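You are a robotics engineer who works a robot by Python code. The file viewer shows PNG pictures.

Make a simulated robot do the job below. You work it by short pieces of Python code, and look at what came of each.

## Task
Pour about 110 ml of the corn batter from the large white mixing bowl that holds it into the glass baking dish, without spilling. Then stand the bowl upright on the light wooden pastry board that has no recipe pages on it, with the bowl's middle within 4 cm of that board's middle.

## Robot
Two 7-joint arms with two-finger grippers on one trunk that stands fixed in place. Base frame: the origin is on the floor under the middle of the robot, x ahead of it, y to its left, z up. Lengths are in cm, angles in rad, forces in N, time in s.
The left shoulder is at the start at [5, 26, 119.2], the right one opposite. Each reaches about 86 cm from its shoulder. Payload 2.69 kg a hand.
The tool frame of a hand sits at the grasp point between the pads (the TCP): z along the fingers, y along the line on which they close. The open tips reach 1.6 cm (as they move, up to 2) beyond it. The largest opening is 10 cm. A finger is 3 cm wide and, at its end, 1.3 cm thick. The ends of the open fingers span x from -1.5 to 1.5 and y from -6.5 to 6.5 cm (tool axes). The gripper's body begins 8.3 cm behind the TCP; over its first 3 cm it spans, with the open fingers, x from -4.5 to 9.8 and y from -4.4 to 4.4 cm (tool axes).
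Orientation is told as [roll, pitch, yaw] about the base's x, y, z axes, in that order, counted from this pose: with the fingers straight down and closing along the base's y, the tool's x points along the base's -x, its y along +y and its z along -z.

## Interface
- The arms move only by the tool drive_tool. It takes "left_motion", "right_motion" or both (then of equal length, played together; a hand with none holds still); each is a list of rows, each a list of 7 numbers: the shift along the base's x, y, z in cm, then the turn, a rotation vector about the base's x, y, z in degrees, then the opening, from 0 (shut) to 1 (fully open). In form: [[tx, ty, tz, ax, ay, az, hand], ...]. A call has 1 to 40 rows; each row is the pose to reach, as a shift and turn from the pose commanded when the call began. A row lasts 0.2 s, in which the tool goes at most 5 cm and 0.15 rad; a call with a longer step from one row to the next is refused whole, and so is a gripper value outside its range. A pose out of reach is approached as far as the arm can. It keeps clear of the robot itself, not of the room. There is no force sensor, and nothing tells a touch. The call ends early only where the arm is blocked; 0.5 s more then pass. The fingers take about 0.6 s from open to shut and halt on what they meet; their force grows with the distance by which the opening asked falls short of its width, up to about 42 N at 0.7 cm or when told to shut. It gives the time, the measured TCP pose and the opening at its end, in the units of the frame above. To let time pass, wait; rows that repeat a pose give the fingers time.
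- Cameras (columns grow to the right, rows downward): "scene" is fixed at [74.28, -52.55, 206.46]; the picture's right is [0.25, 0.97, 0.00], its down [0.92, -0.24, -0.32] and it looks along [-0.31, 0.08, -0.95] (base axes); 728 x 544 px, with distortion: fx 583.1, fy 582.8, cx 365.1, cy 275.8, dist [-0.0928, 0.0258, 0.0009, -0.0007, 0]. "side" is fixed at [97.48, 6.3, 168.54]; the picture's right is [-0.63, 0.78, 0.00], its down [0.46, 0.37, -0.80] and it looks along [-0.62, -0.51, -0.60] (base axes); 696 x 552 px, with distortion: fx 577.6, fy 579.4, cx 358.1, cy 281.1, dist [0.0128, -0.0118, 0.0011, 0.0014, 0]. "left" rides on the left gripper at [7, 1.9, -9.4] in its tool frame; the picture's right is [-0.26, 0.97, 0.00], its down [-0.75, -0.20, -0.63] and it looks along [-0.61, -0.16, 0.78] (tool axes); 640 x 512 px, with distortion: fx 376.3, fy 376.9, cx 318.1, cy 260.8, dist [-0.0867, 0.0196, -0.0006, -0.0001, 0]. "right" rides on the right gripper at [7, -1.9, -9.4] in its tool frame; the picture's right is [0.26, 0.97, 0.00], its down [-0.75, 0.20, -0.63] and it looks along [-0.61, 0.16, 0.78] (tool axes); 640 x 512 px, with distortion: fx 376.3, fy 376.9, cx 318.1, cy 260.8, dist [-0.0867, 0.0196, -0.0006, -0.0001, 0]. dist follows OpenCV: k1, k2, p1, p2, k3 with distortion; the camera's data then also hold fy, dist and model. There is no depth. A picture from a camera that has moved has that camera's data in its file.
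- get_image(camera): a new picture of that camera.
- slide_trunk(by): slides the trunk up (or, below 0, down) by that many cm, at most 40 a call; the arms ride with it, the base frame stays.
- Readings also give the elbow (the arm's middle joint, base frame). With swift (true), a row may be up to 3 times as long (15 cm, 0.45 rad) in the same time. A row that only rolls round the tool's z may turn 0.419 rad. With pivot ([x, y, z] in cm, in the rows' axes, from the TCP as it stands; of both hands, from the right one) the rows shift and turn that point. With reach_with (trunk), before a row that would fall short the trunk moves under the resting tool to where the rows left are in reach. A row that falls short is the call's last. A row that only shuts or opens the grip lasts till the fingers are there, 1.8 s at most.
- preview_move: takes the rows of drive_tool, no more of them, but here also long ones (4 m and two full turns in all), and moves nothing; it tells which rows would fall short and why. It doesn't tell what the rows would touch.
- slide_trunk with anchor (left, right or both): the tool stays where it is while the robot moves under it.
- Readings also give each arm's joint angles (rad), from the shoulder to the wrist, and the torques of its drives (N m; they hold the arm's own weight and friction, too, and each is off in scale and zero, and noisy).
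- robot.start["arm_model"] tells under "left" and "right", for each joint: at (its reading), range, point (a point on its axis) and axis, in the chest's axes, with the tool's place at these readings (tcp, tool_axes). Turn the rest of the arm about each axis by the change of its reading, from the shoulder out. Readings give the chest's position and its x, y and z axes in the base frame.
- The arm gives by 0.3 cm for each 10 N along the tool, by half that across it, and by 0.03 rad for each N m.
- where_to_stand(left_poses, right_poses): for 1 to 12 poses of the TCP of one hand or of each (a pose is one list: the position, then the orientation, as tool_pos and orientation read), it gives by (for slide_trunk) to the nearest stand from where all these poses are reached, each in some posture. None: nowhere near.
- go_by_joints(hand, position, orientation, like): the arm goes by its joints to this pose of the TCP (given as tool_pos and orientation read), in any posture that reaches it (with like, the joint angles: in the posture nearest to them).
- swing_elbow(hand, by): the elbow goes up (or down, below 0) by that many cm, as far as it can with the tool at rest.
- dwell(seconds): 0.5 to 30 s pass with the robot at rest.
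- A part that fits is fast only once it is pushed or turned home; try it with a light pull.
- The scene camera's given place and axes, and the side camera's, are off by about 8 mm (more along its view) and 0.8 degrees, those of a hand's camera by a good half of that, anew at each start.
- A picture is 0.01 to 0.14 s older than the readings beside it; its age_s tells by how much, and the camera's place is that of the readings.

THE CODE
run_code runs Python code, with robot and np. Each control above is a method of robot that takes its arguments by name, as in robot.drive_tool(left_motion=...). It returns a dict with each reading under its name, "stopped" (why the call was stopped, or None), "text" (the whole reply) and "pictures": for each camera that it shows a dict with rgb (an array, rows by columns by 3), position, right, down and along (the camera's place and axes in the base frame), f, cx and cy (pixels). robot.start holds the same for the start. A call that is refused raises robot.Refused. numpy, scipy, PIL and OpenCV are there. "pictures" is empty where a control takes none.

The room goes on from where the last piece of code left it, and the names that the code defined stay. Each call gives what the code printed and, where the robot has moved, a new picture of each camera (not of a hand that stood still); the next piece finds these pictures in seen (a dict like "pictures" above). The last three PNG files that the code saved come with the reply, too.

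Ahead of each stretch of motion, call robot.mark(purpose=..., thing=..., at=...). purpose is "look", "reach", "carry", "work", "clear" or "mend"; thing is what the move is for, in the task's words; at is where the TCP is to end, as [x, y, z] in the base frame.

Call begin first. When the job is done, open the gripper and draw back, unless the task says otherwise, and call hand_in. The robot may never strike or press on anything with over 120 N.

Request:
begin()

```text
The code runs in /workdir/runs/start0.
time: 0.0
left_tool_pos: [30.26, -5.57, 134.02]
left_orientation: [0.001, 0.001, -0.001]
left_finger_gap: 10.02
left_joint angles: [2.34, 0.0, -1.33, 1.323, -0.833, 1.913, -1.587]
left_joint torques: [12.07, 5.09, 4.58, -4.36, 0.08, 0.08, -0.08]
left_elbow: [28.58, 24.22, 142.61]
right_tool_pos: [30.27, -32.5, 132.86]
right_orientation: [0.001, -0.001, 0.0]
right_finger_gap: 9.98
right_joint angles: [0.037, 2.299, 0.654, 1.822, -0.641, 1.878, -2.491]
right_joint torques: [3.91, 7.76, 6.25, -3.74, -0.06, -0.02, -0.07]
right_elbow: [5.66, -49.81, 142.0]
trunk travel left (down, up): [-25.0, 7.3]
chest position: [0.07, -0.09, 119.2]
chest axes: [[1.0, -0.0002, 0.0], [0.0002, 1.0, 0.0], [0.0, 0.0, 1.0]]
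at 0 s; pictures: scene, right, left, side
```

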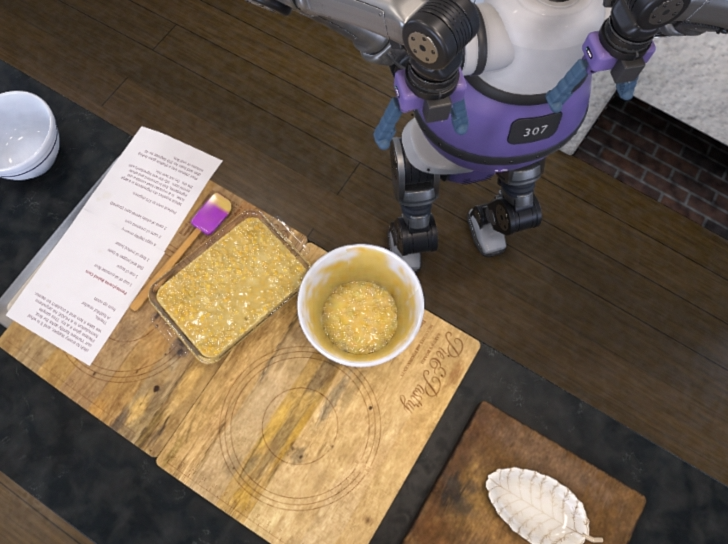

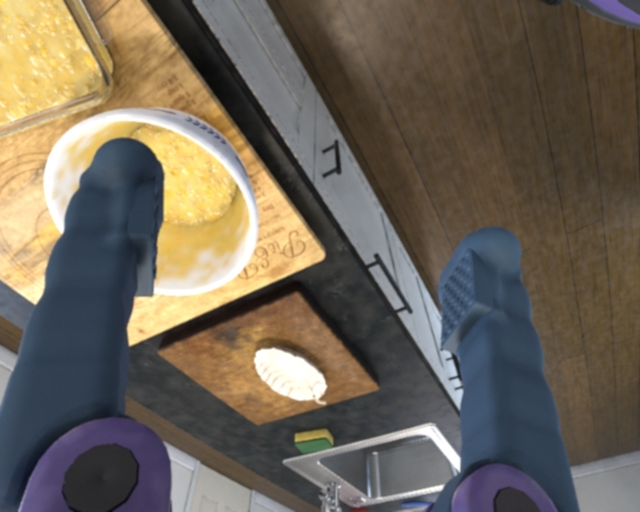

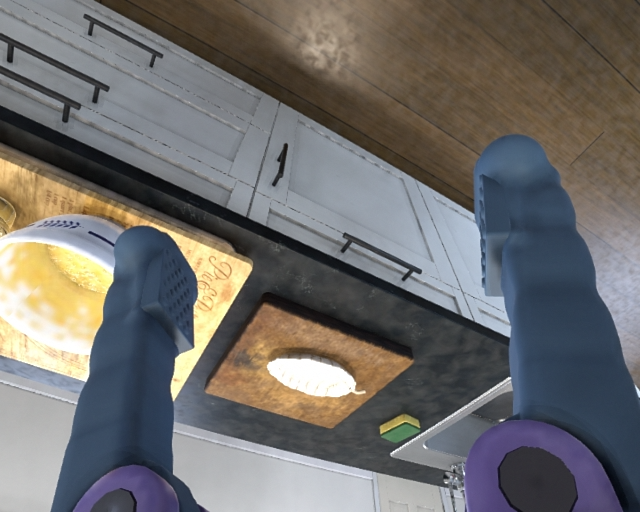

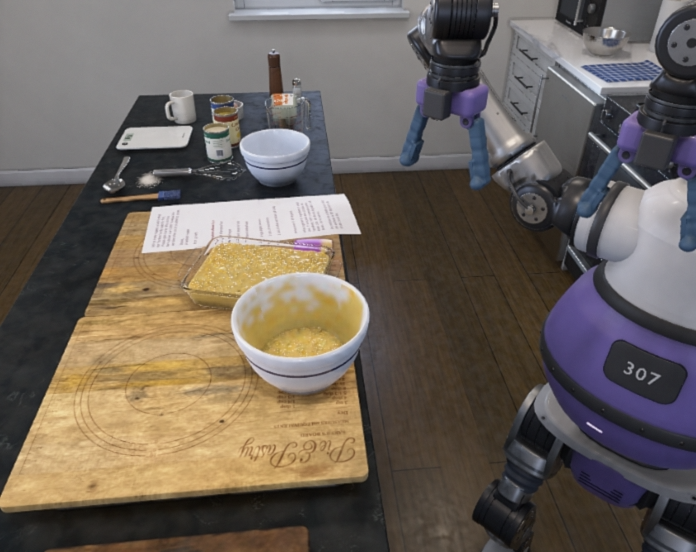

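```python
import numpy as np, cv2, json
from PIL import Image
S=robot.start
print(S.keys())
for k,p in S['pictures'].items():
    print(k,{a:(b if a!='rgb' else b.shape) for a,b in p.items()})
print(S['arm_model'])
print(S['text'])
def crop(p,box,s,name):
    im=Image.fromarray(p['rgb']).crop(box)
    im=im.resize((int(im.width*s),int(im.height*s)),Image.LANCZOS); im.save(name)
P0=S['pictures']
crop(P0['scene'],(130,180,450,400),4,'a.png')
crop(P0['side'],(160,210,400,410),5,'b.png')
crop(P0['right'],(0,0,340,340),3,'c.png')
```

```text
dict_keys(['stopped', 'text', 'time', 'left_tool_pos', 'left_orientation', 'left_finger_gap', 'left_joint angles', 'left_joint torques', 'left_elbow', 'right_tool_pos', 'right_orientation', 'right_finger_gap', 'right_joint angles', 'right_joint torques', 'right_elbow', 'trunk travel left (down, up)', 'chest position', 'chest axes', 'pictures', 'arm_model'])
scene {'position': array([ 74.28, -52.55, 206.46]), 'right': array([0.2498, 0.9683, 0.    ]), 'down': array([ 0.9168, -0.2365, -0.3219]), 'along': array([-0.3117,  0.0804, -0.9468]), 'f': 583.1, 'cx': 365.1, 'cy': 275.8, 'fy': 582.8, 'dist': array([-0.0928,  0.0258,  0.0009, -0.0007,  0.    ]), 'model': 'radial', 'age_s': 0.064, 'rgb': (544, 728, 3)}
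right {'position': array([ 23.34, -34.39, 142.22]), 'right': array([-0.2569,  0.9664,  0.0014]), 'down': array([0.7511, 0.1988, 0.6296]), 'along': array([ 0.6081,  0.1628, -0.7769]), 'f': 376.3, 'cx': 318.1, 'cy': 260.8, 'fy': 376.9, 'dist': array([-0.0867,  0.0196, -0.0006, -0.0001,  0.    ]), 'model': 'radial', 'age_s': 0.036, 'rgb': (512, 640, 3)}
left {'position': array([ 23.38,  -3.8 , 143.53]), 'right': array([ 2.598e-01,  9.657e-01, -8.000e-04]), 'down': array([ 0.7505, -0.2014,  0.6294]), 'along': array([ 0.6076, -0.1641, -0.7771]), 'f': 376.3, 'cx': 318.1, 'cy': 260.8, 'fy': 376.9, 'dist': array([-0.0867,  0.0196, -0.0006, -0.0001,  0.    ]), 'model': 'radial', 'age_s': 0.026, 'rgb': (512, 640, 3)}
side {'position': array([ 97.48,   6.3 , 168.54]), 'right': array([-0.6294,  0.7771,  0.    ]), 'down': array([ 0.4626,  0.3747, -0.8035]), 'along': array([-0.6244, -0.5057, -0.5953]), 'f': 577.6, 'cx': 358.1, 'cy': 281.1, 'fy': 579.4, 'dist': array([ 0.0128, -0.0118,  0.0011,  0.0014,  0.    ]), 'model': 'radial', 'age_s': 0.083, 'rgb': (552, 696, 3)}
{'left': {'at': [2.34031, -0.00052, -1.33012, 1.32383, -0.83339, 1.91306, -1.58598], 'range': [[-1.15192, 2.96706], [-0.40143, 2.56563], [-2.56563, 2.56563], [0.03491, 2.51327], [-2.86234, 2.86234], [-2.00713, 2.00713], [-3.00197, 3.00197]], 'point': [[5.0, 19.14, 0.0], [5.0, 26.0, 0.0], [12.11, 26.0, 6.89], [28.37, 24.04, 23.3], [29.99, 14.87, 28.01], [30.31, -5.62, 35.31], [30.3, -5.62, 29.81]], 'axis': [[0.0, -1.0, 0.0], [-0.6958, 0.0, 0.7183], [-0.7183, 0.0005, -0.6958], [0.6756, -0.2384, -0.6976], [-0.0145, 0.9418, -0.3358], [0.9999, 0.0151, -0.0006], [0.0006, 0.0003, 1.0]], 'slides': [False, False, False, False, False, False, False], 'tcp': [30.29, -5.63, 14.81], 'tool_axes': [[-1.0, 0.0001, 0.0006], [0.0001, 1.0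, -0.0003], [-0.0006, -0.0003, -1.0]]}, 'right': {'at': [0.0363, 2.29947, 0.65432, 1.82195, -0.64036, 1.87745, -2.48989], 'range': [[-1.15192, 2.96706], [-0.40143, 2.56563], [-2.56563, 2.56563], [0.03491, 2.51327], [-2.86234, 2.86234], [-2.00713, 2.00713], [-3.00197, 3.00197]], 'point': [[5.0, -19.14, 0.0], [5.0, -26.0, 0.0], [4.76, -33.39, 6.59], [5.75, -49.81, 22.92], [13.86, -45.14, 27.55], [30.35, -32.56, 34.12], [30.35, -32.56, 28.62]], 'axis': [[0.0, -1.0, 0.0], [-0.9993, 0.0, -0.0363], [-0.0242, -0.7461, 0.6654], [-0.6298, 0.5283, 0.5695], [0.7581, 0.578, 0.3021], [-0.6063, 0.7953, -0.0001], [0.0003, 0.0001, -1.0]], 'slides': [False, False, False, False, False, False, False], 'tcp': [30.36, -32.56, 13.62], 'tool_axes': [[-1.0, 0.0004, -0.0003], [0.0004, 1.0, 0.0001], [0.0003, 0.0001, -1.0]]}}
time: 0.0
left_tool_pos: [30.26, -5.57, 134.02]
left_orientation: [0.001, 0.001, -0.001]
left_finger_gap: 10.02
left_joint angles: [2.34, 0.0, -1.33, 1.323, -0.833, 1.913, -1.587]
left_joint torques: [12.07, 5.09, 4.58, -4.36, 0.08, 0.08, -0.08]
left_elbow: [28.58, 24.22, 142.61]
right_tool_pos: [30.27, -32.5, 132.86]
right_orientation: [0.001, -0.001, 0.0]
right_finger_gap: 9.98
right_joint angles: [0.037, 2.299, 0.654, 1.822, -0.641, 1.878, -2.491]
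right_joint torques: [3.91, 7.76, 6.25, -3.74, -0.06, -0.02, -0.07]
right_elbow: [5.66, -49.81, 142.0]
trunk travel left (down, up): [-25.0, 7.3]
chest position: [0.07, -0.09, 119.2]
chest axes: [[1.0, -0.0002, 0.0], [0.0002, 1.0, 0.0], [0.0, 0.0, 1.0]]
at 0 s; pictures: a.png, b.png, c.png
```

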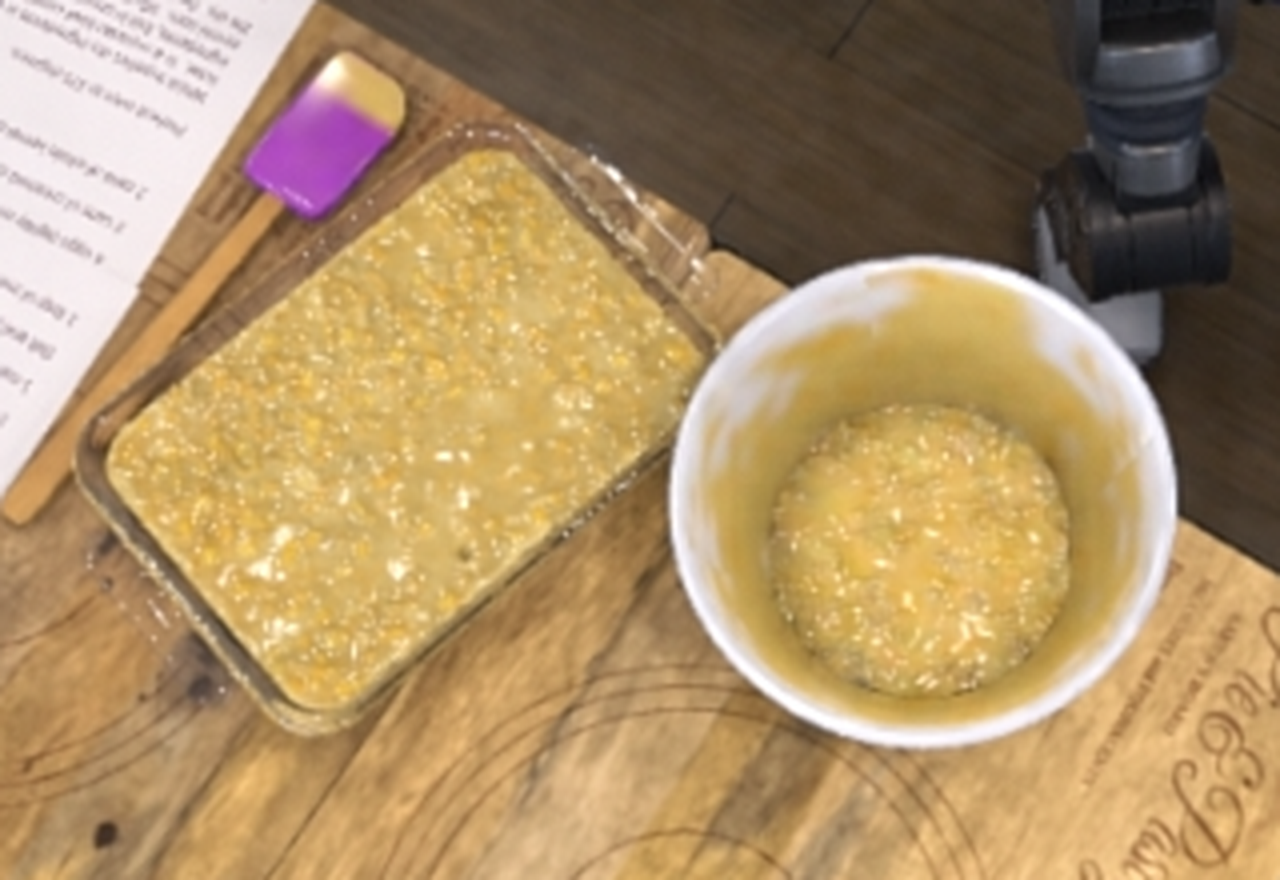

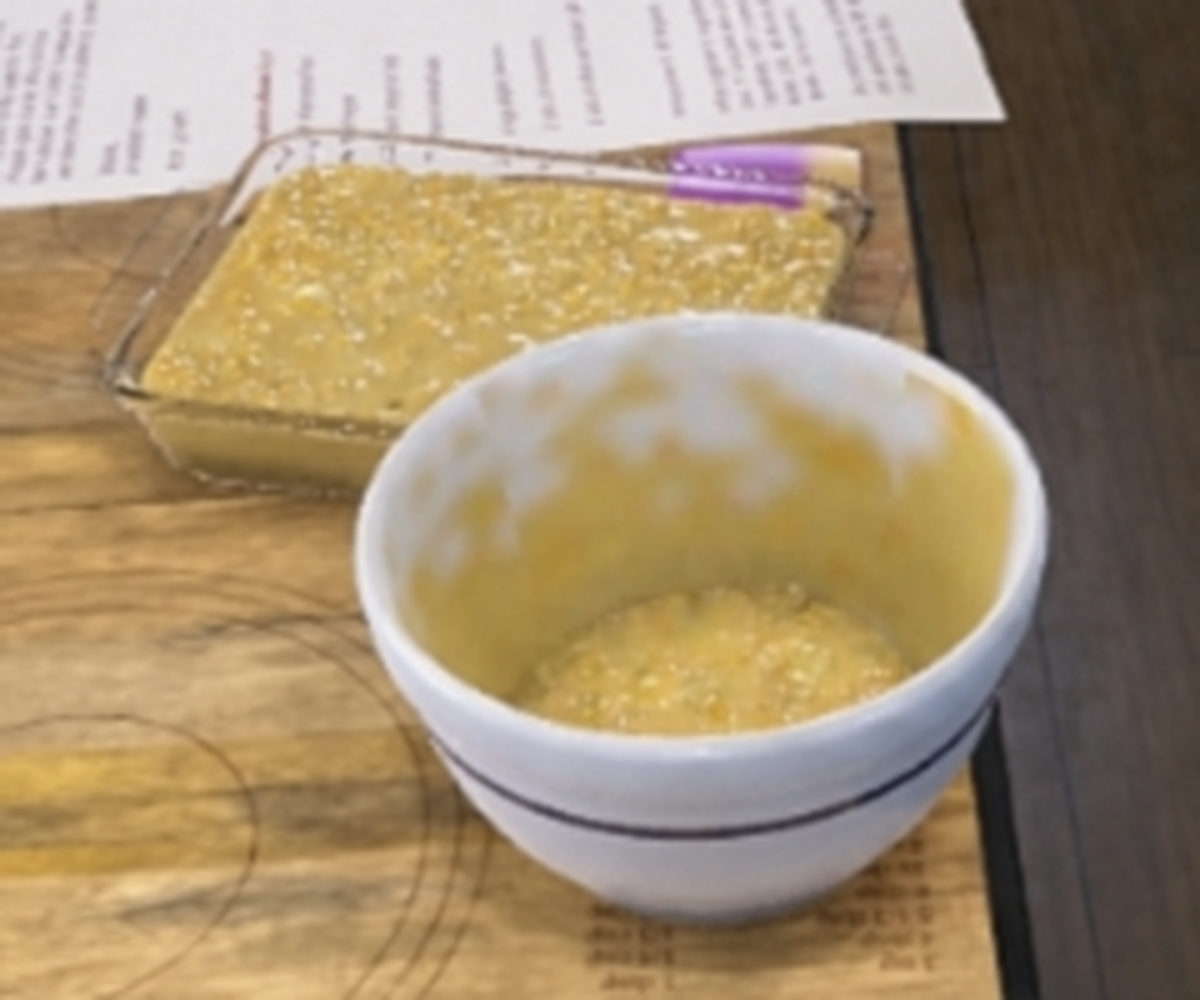

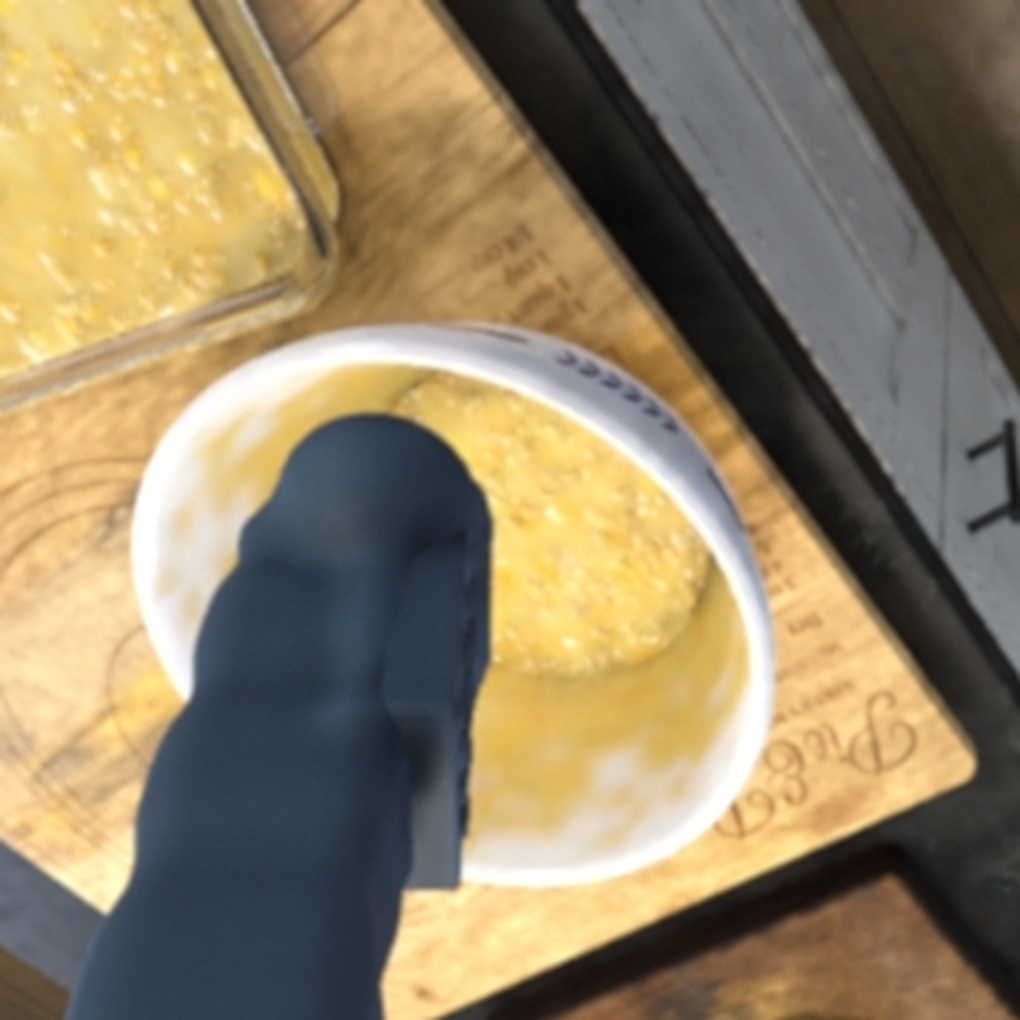

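```python
from scipy.spatial.transform import Rotation as Rot
from scipy.optimize import least_squares
def Kof(p): return np.array([[p['f'],0,p['cx']],[0,p['fy'],p['cy']],[0,0,1.]])
def Rof(p):
    R=np.array([p['right'],p['down'],p['along']],float)
    u,s,vt=np.linalg.svd(R); return u@vt
def proj(p,X):
    X=np.atleast_2d(np.array(X,float)); c=(X-p['position'])@Rof(p).T
    x=c[:,0]/c[:,2]; y=c[:,1]/c[:,2]; k1,k2,p1,p2,k3=p['dist']; r2=x*x+y*y
    d=1+k1*r2+k2*r2**2+k3*r2**3
    xd=x*d+2*p1*x*y+p2*(r2+2*x*x); yd=y*d+p1*(r2+2*y*y)+2*p2*x*y
    return np.c_[p['f']*xd+p['cx'],p['fy']*yd+p['cy']]
def ray(p,uv):
    uv=np.atleast_2d(np.array(uv,float))
    n=cv2.undistortPointsIter(uv[:,None,:],Kof(p),np.array(p['dist']),None,None,(3,100,1e-10))[:,0]
    d=np.c_[n,np.ones(len(n))]@Rof(p); return d/np.linalg.norm(d,axis=1,keepdims=True)
def onz(p,uv,z):
    d=ray(p,uv); t=(z-p['position'][2])/d[:,2]; return p['position']+d*t[:,None]
def tri(obs):
    A=np.zeros((3,3));b=np.zeros(3)
    for p,uv in obs:
        d=ray(p,uv)[0]; M=np.eye(3)-np.outer(d,d); A+=M;b+=M@p['position']
    X=np.linalg.solve(A,b); return X,[np.round(proj(p,X)[0]-uv,1) for p,uv in obs]
def gridcrop(p,box,s,name,pts=None,step=20,lines=None,gain=1):
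    from PIL import ImageDraw
    im=Image.fromarray(np.clip(p['rgb']*float(gain),0,255).astype(np.uint8)).crop(box)
    im=im.resize((int(im.width*s),int(im.height*s)),Image.BICUBIC); d=ImageDraw.Draw(im)
    f=lambda q:((q[0]+.5-box[0])*s,(q[1]+.5-box[1])*s)
    if step:
      for x in range((box[0]//step+1)*step,box[2],step):
        X=f((x,0))[0]; d.line([(X,0),(X,8)],fill=(0,255,255)); d.text((X+2,8),str(x),fill=(0,255,255))
        for y in range((box[1]//step+1)*step,box[3],step):
            Y=f((0,y))[1]; d.ellipse([X-1,Y-1,X+1,Y+1],fill=(0,255,255))
      for y in range((box[1]//step+1)*step,box[3],step):
        Y=f((0,y))[1]; d.line([(0,Y),(8,Y)],fill=(0,255,255)); d.text((10,Y-4),str(y),fill=(0,255,255))
    if pts is not None:
        for q in pts:
            X,Y=f(q); d.ellipse([X-1.5,Y-1.5,X+1.5,Y+1.5],fill=(255,0,0))
    if lines is not None:
        for L in lines:
            d.line([f(q) for q in L],fill=(255,0,0),width=1)
    if name: im.save(name)
    return im
gridcrop(P0['scene'],(140,230,500,544),3.5,'a.png')
gridcrop(P0['side'],(0,260,400,552),3.3,'b.png')
gridcrop(P0['left'],(0,130,440,450),3,'c.png')
print(tri([(P0['scene'],(481,344)),(P0['side'],(369,481)),(P0['right'],(327,257)),(P0['left'],(254,262))]))
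print(tri([(P0['scene'],(484,402)),(P0['side'],(308,527)),(P0['right'],(299,291)),(P0['left'],(264,302))]))
```

```text
(array([ 57.66476656, -24.09237107,  96.30416212]), [array([5.5, 1.8]), array([-0.8, -2.9]), array([-2. , -3.2]), array([-1.6, -0.6])])
(array([ 67.92705017, -26.50291905,  94.67557502]), [array([5.4, 0. ]), array([-0.3, -0.3]), array([-3.3, -0.7]), array([-2.2, -1.5])])
at 0 s; pictures: a.png, b.png, c.png
```

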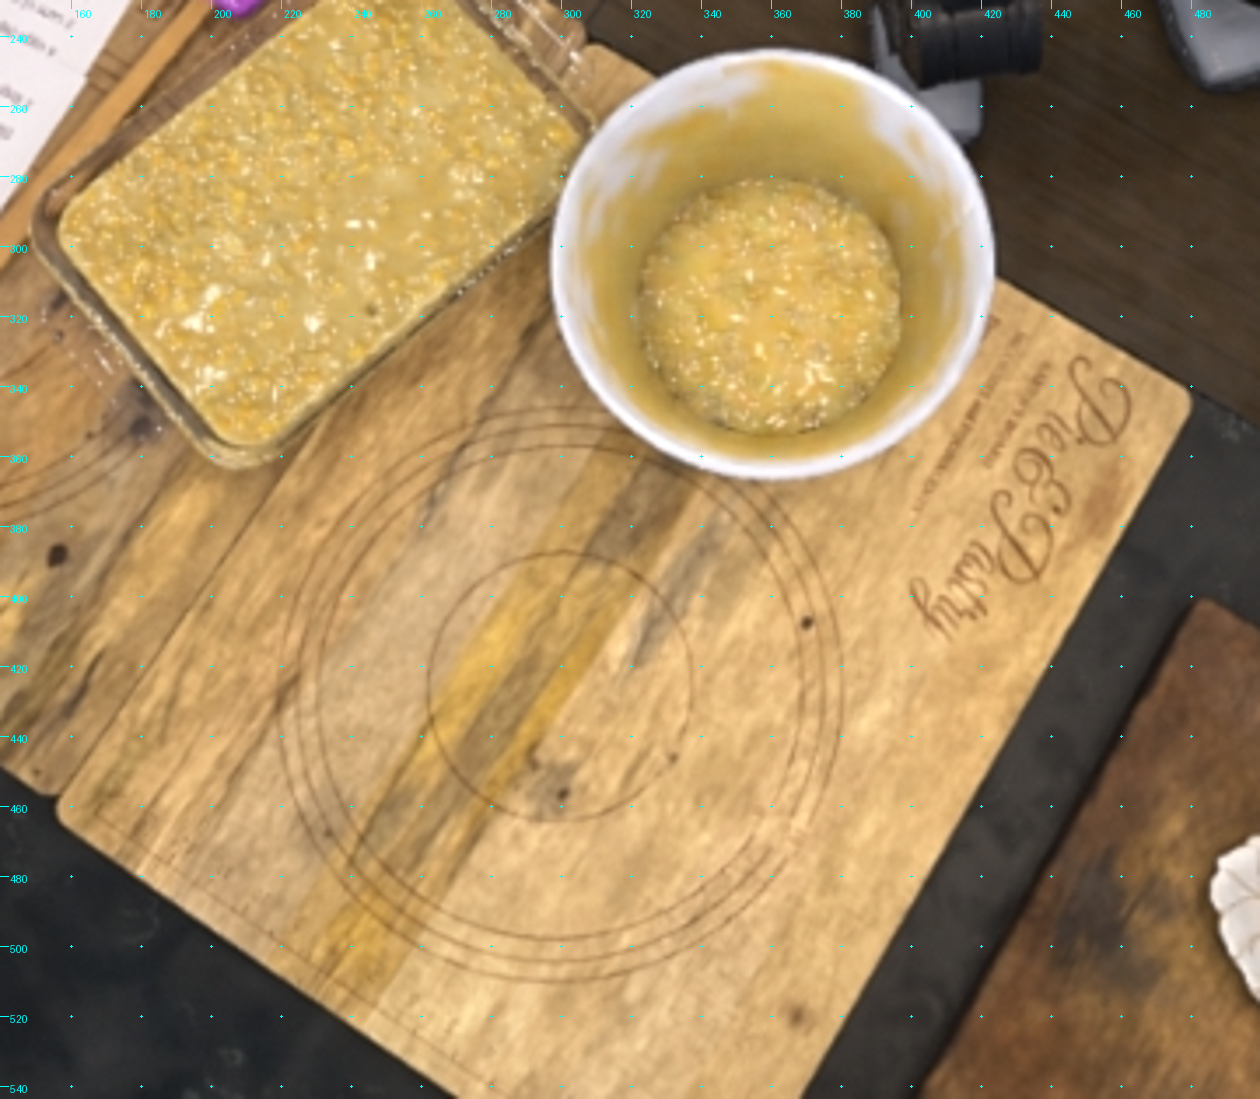

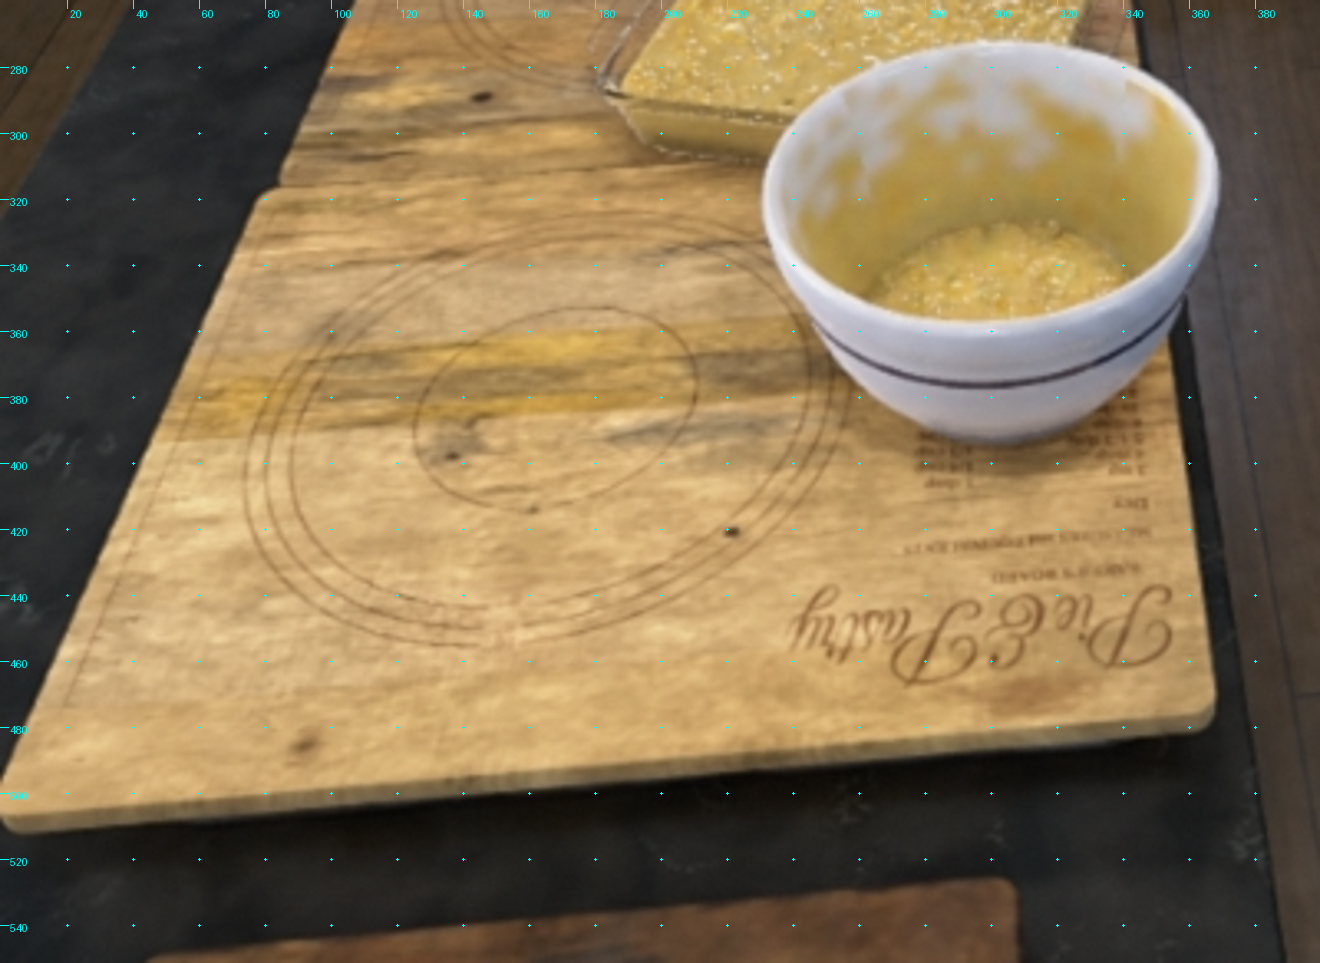

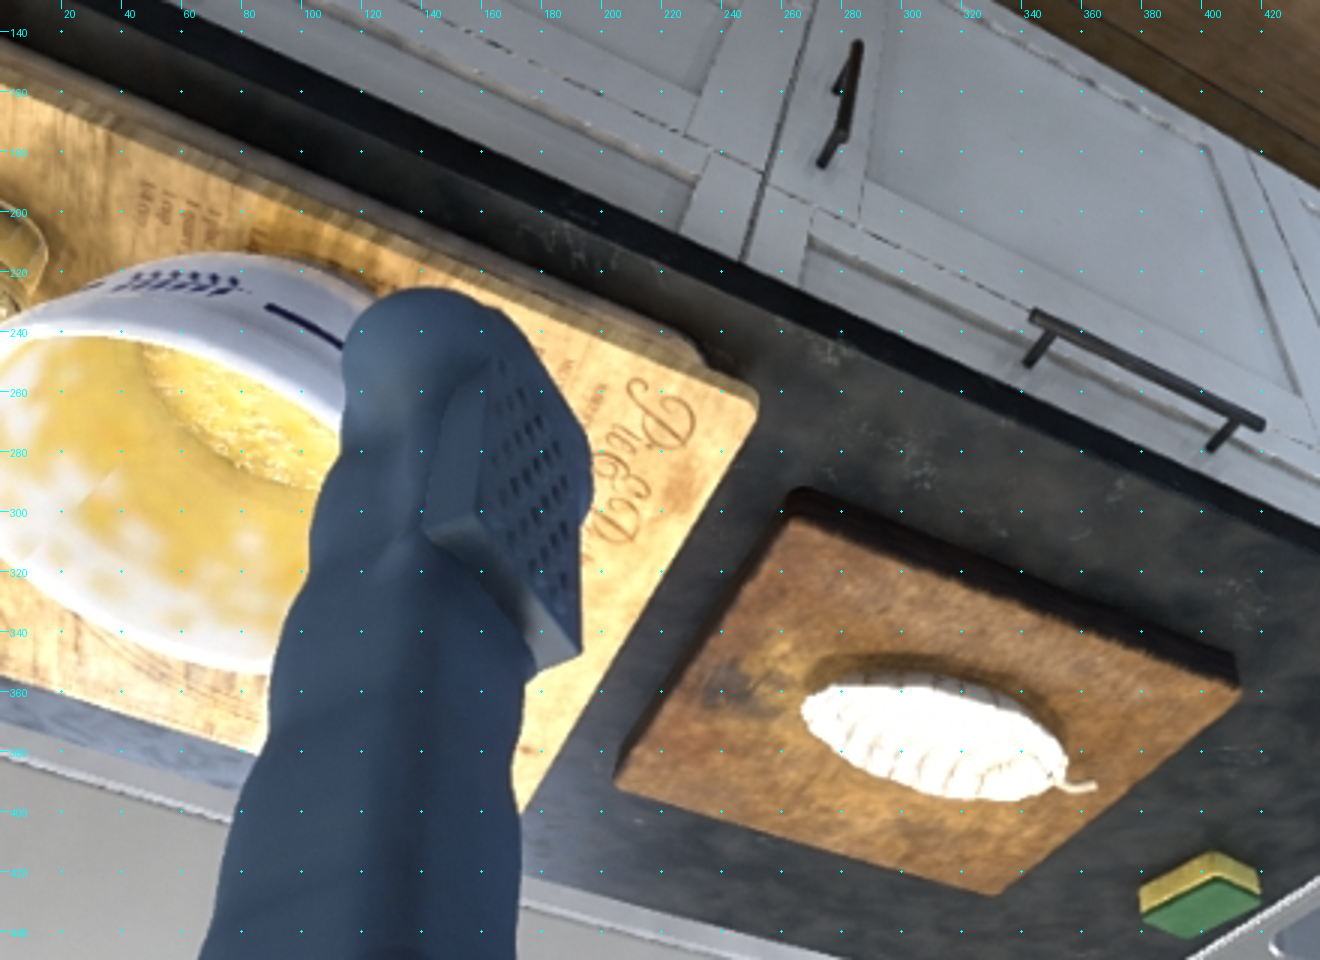

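```python
def rect(p,z,x0=20,x1=110,y0=-110,y1=-10,s=10):
    # rows: x (down), cols: y (right)
    xs=np.arange(x0,x1,1/s); ys=np.arange(y0,y1,1/s)
    Y,X=np.meshgrid(ys,xs); Pn=np.c_[X.ravel(),Y.ravel(),np.full(X.size,z)]
    uv=proj(p,Pn); c=(Pn-p['position'])@Rof(p).T
    bad=(c[:,2]<=0)|(np.hypot(c[:,0],c[:,1])>1.35*c[:,2]); uv[bad]=-100
    uv=uv.astype(np.float32).reshape(*X.shape,2)
    return cv2.remap(p['rgb'],uv[...,0],uv[...,1],cv2.INTER_CUBIC)
ims=[rect(P0[k],96,s=7) for k in ['scene','side','right','left']]
Image.fromarray(np.vstack([np.hstack(ims[:2]),np.hstack(ims[2:])])).save('a.png')
gridcrop(P0['right'],(0,0,400,440),3,'b.png')
gridcrop(P0['scene'],(0,80,330,440),3.5,'c.png')
```

```text
at 0 s; pictures: a.png, b.png, c.png
```

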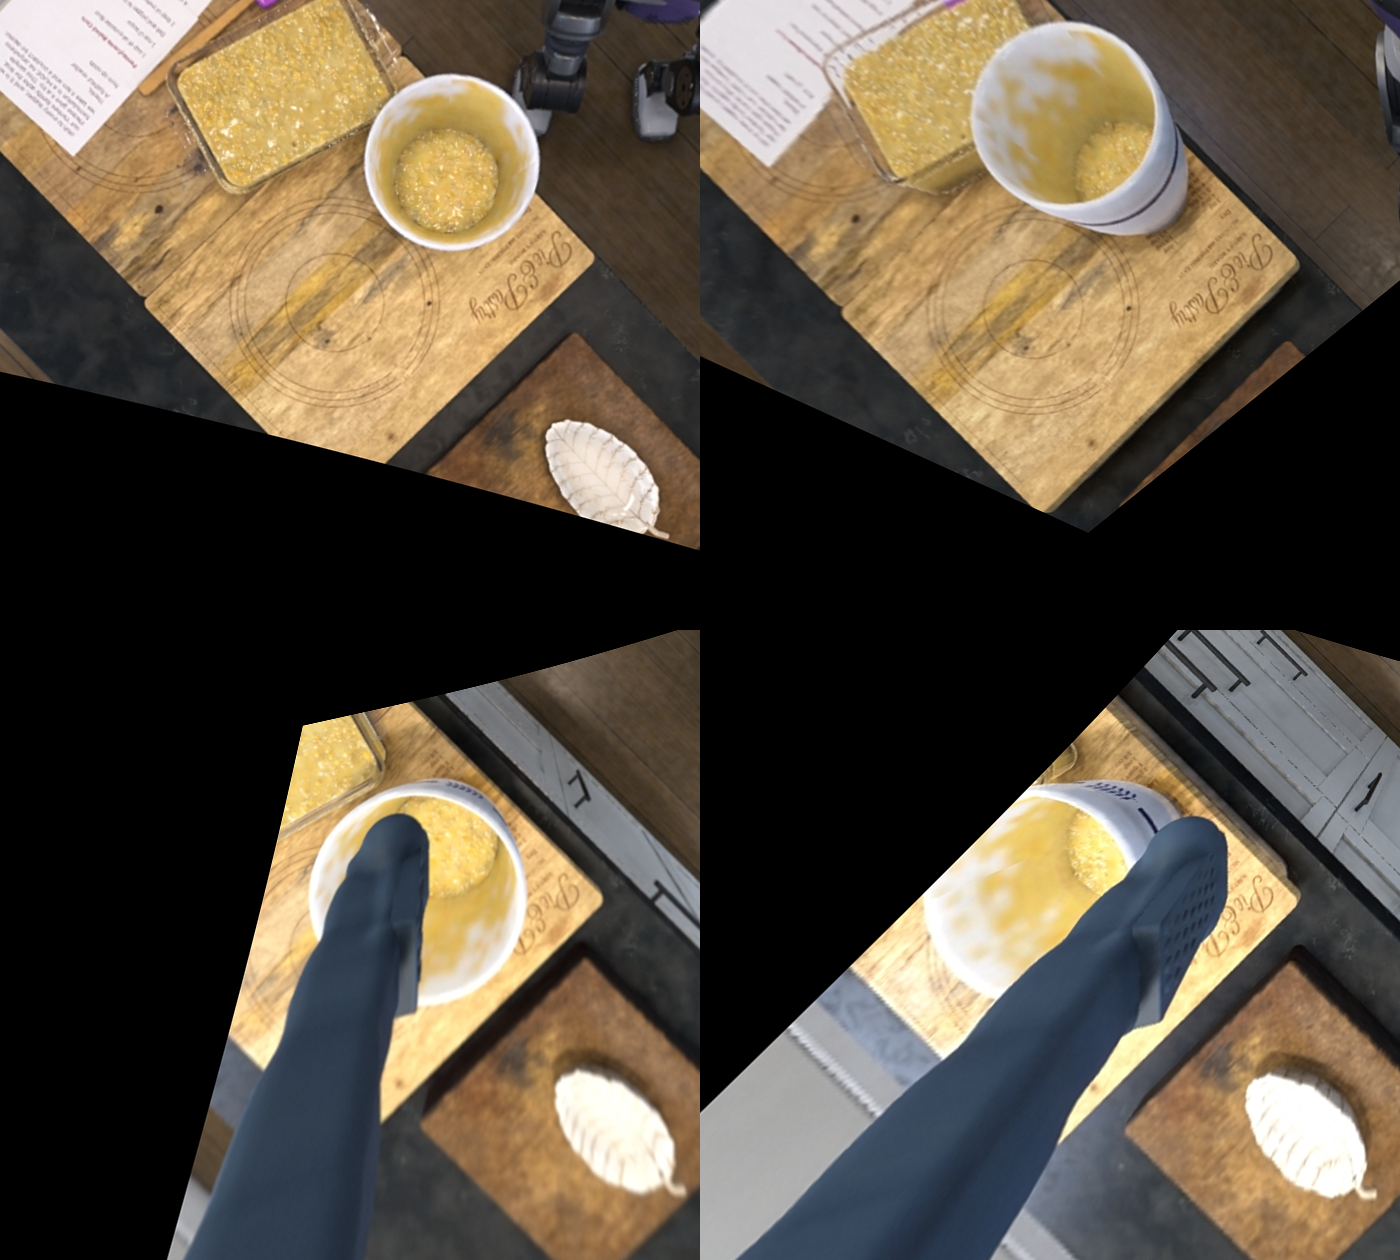

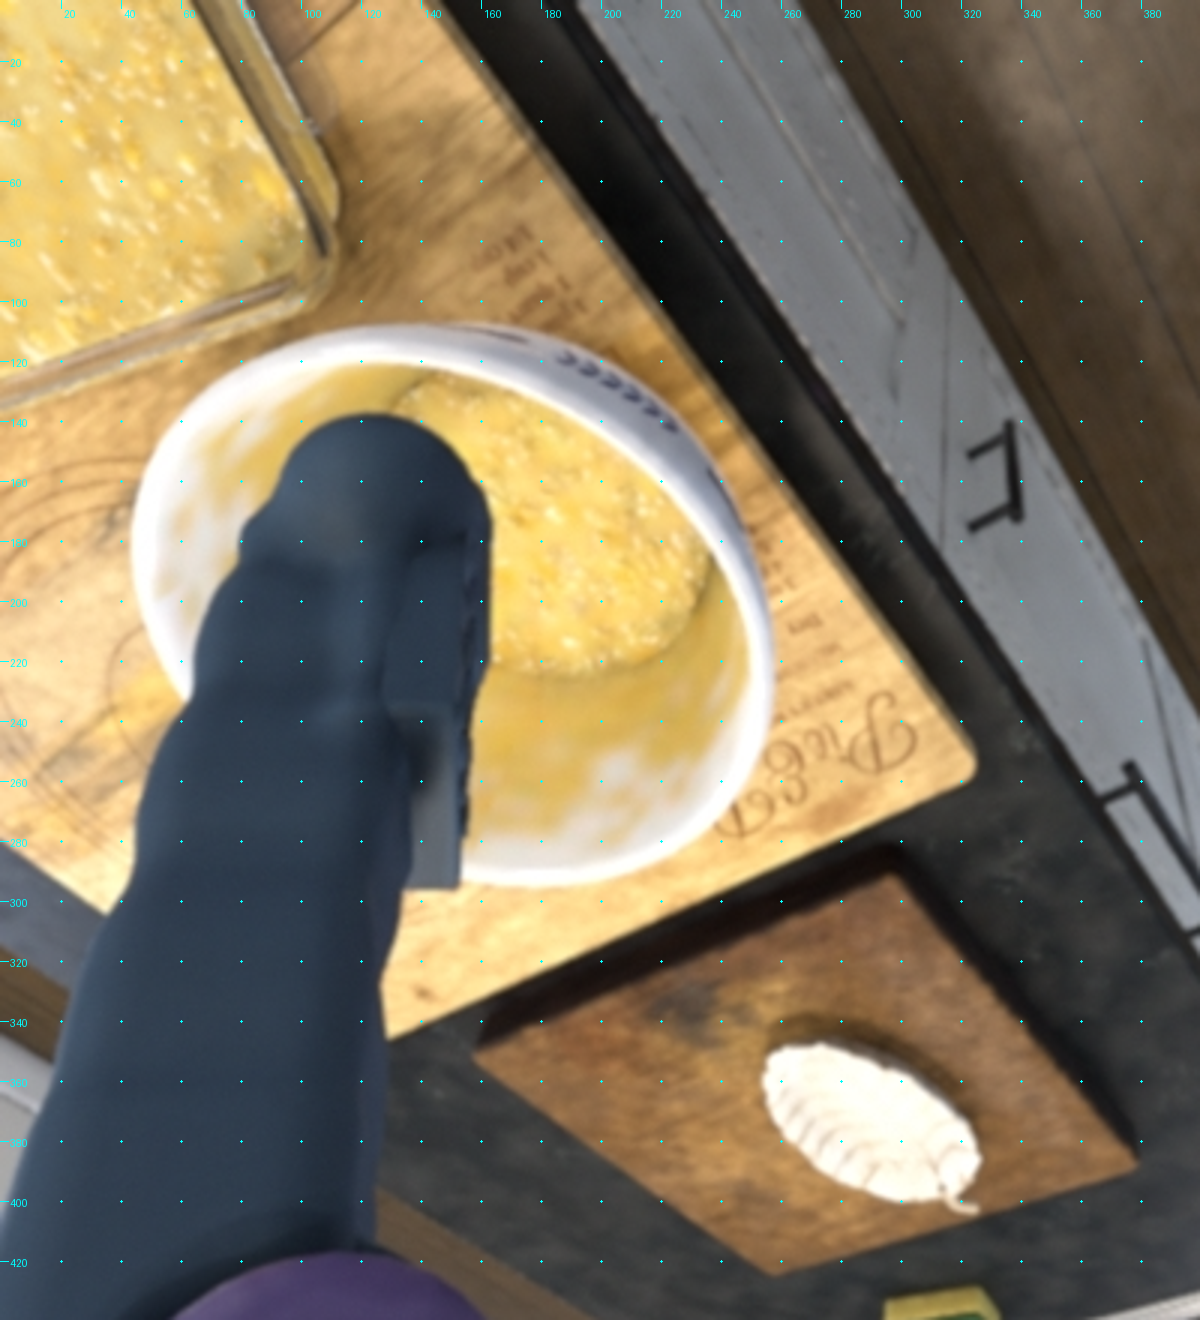

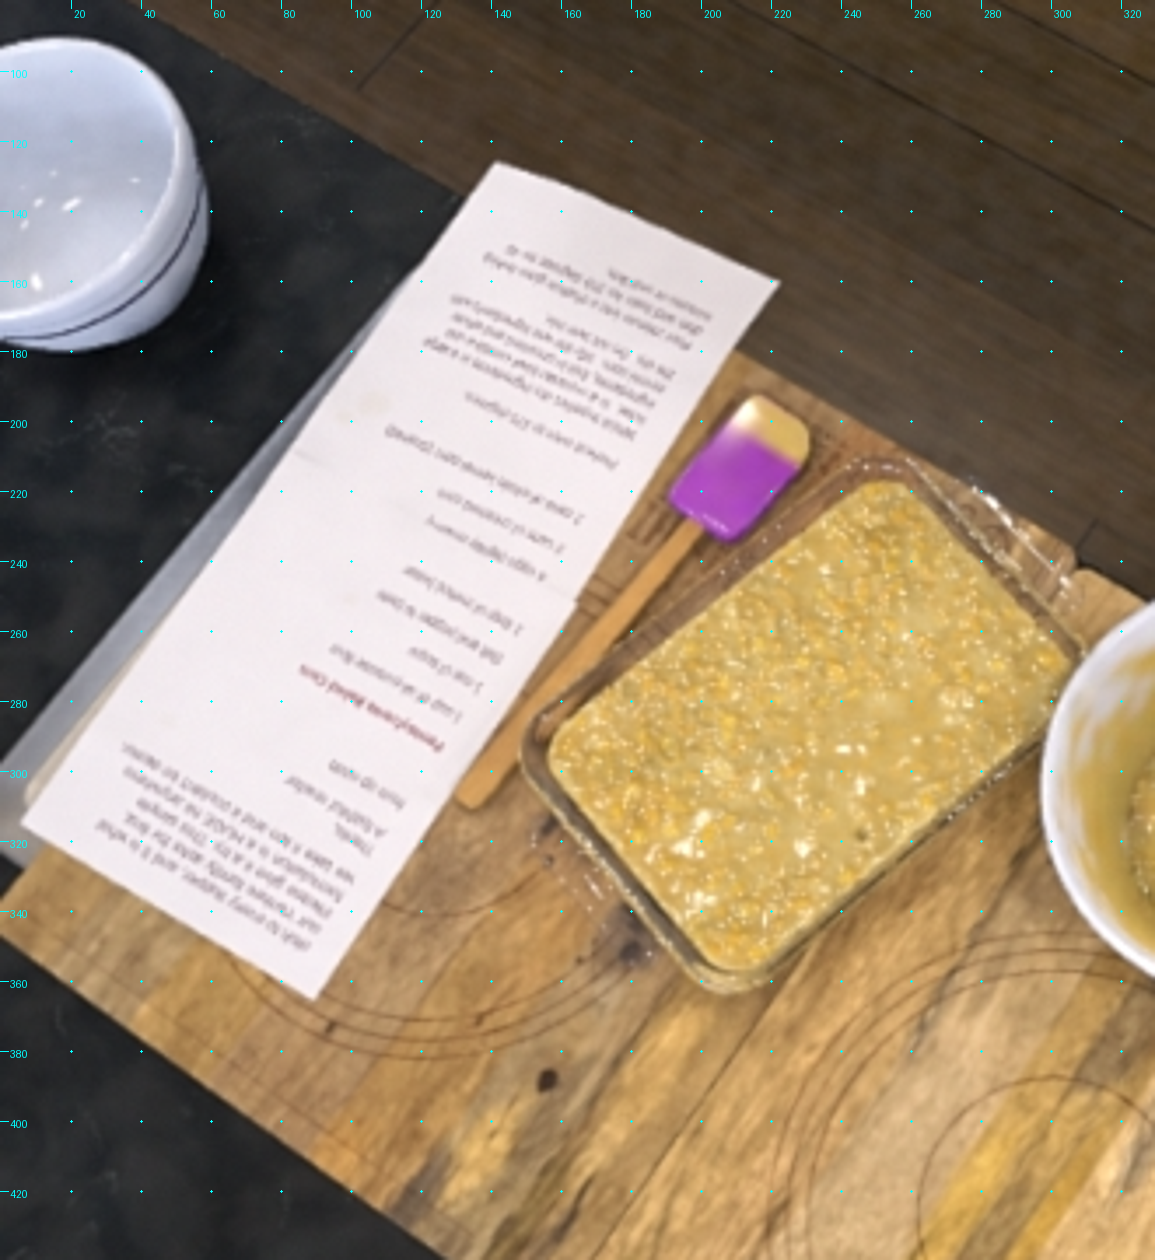

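```python
def gray(im): 
    g=cv2.cvtColor(im,cv2.COLOR_RGB2GRAY).astype(np.float32); return cv2.GaussianBlur(g,(0,0),1.2)-cv2.GaussianBlur(g,(0,0),8)
RR={k:rect(P0[k],96,s=10) for k in P0}
G={k:gray(v) for k,v in RR.items()}
def match(ka,kb,x,y,h=28,sr=25):
    r=int(round((x-20)*10)); c=int(round((y+110)*10))
    T=G[ka][r-h:r+h+1,c-h:c+h+1]; I=G[kb][r-h-sr:r+h+sr+1,c-h-sr:c+h+sr+1]
    m=cv2.matchTemplate(I,T,cv2.TM_CCOEFF_NORMED); _,v,_,(j,i)=cv2.minMaxLoc(m)
    if 0<i<2*sr and 0<j<2*sr:
        i=i+0.5*(m[i-1,j]-m[i+1,j])/(m[i-1,j]-2*m[i,j]+m[i+1,j]); ii=int(round(i))
        j=j+0.5*(m[ii,j-1]-m[ii,j+1])/(m[ii,j-1]-2*m[ii,j]+m[ii,j+1])
    return v,x+(i-sr)/10,y+(j-sr)/10
cands=[(56.5,-30),(59,-33),(61.5,-36),(64,-39.5),(63.3,-48.7),(68.6,-63.7),(82.5,-54.3),(50,-87.3),(66,-57),(73,-66),(58,-69),(75,-55),(61,-75),(55,-79)]
for x,y in cands:
    print((x,y),[(k,np.round(match('scene',k,x,y,h=20),2).tolist()) for k in ['side','right','left']])
gridcrop(P0['side'],(380,20,696,300),4,'a.png')
gridcrop(P0['scene'],(360,0,680,170),4,'b.png')
gridcrop(P0['side'],(100,110,400,330),4,'c.png')
```

```text
(56.5, -30) [('side', [0.99, 56.88, -29.89]), ('right', [0.97, 58.32, -28.97]), ('left', [0.96, 58.63, -29.79])]
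(59, -33) [('side', [0.97, 59.45, -32.91]), ('right', [0.97, 60.92, -31.99]), ('left', [0.86, 61.26, -32.77])]
(61.5, -36) [('side', [0.99, 61.99, -35.9]), ('right', [0.54, 63.5, -34.95]), ('left', [0.64, 63.9, -35.76])]
(64, -39.5) [('side', [0.98, 64.58, -39.41]), ('right', [0.32, 64.38, -40.41]), ('left', [0.27, 63.9, -39.06])]
(63.3, -48.7) [('side', [0.98, 64.03, -48.76]), ('right', [0.22, 65.38, -46.88]), ('left', [0.36, 64.41, -47.86])]
(68.6, -63.7) [('side', [0.99, 69.58, -63.89]), ('right', [0.26, 66.78, -65.78]), ('left', [0.31, 67.3, -61.2])]
(82.5, -54.3) [('side', [0.86, 83.5, -54.17]), ('right', [0.82, 84.88, -53.0]), ('left', [0.4, 81.41, -52.79])]
(50, -87.3) [('side', [0.98, 51.36, -87.81]), ('right', [0.0, 47.5, -89.8]), ('left', [0.0, 47.5, -89.8])]
(66, -57) [('side', [0.97, 66.85, -57.1]), ('right', [0.3, 66.07, -57.31]), ('left', [0.37, 63.5, -56.5])]
(73, -66) [('side', [0.97, 74.04, -66.17]), ('right', [0.35, 74.49, -63.59]), ('left', [0.47, 73.82, -66.98])]
(58, -69) [('side', [0.97, 59.01, -69.32]), ('right', [0.9, 60.5, -68.4]), ('left', [0.45, 60.22, -67.4])]
(75, -55) [('side', [0.98, 75.88, -55.02]), ('right', [0.28, 74.33, -53.88]), ('left', [0.28, 74.75, -56.16])]
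(61, -75) [('side', [0.97, 62.18, -75.38]), ('right', [0.32, 63.28, -72.91]), ('left', [0.68, 58.5, -77.3])]
(55, -79) [('side', [0.92, 56.19, -79.45]), ('right', [0.71, 56.4, -78.5]), ('left', [0.37, 57.41, -76.99])]
at 0 s; pictures: a.png, b.png, c.png
```

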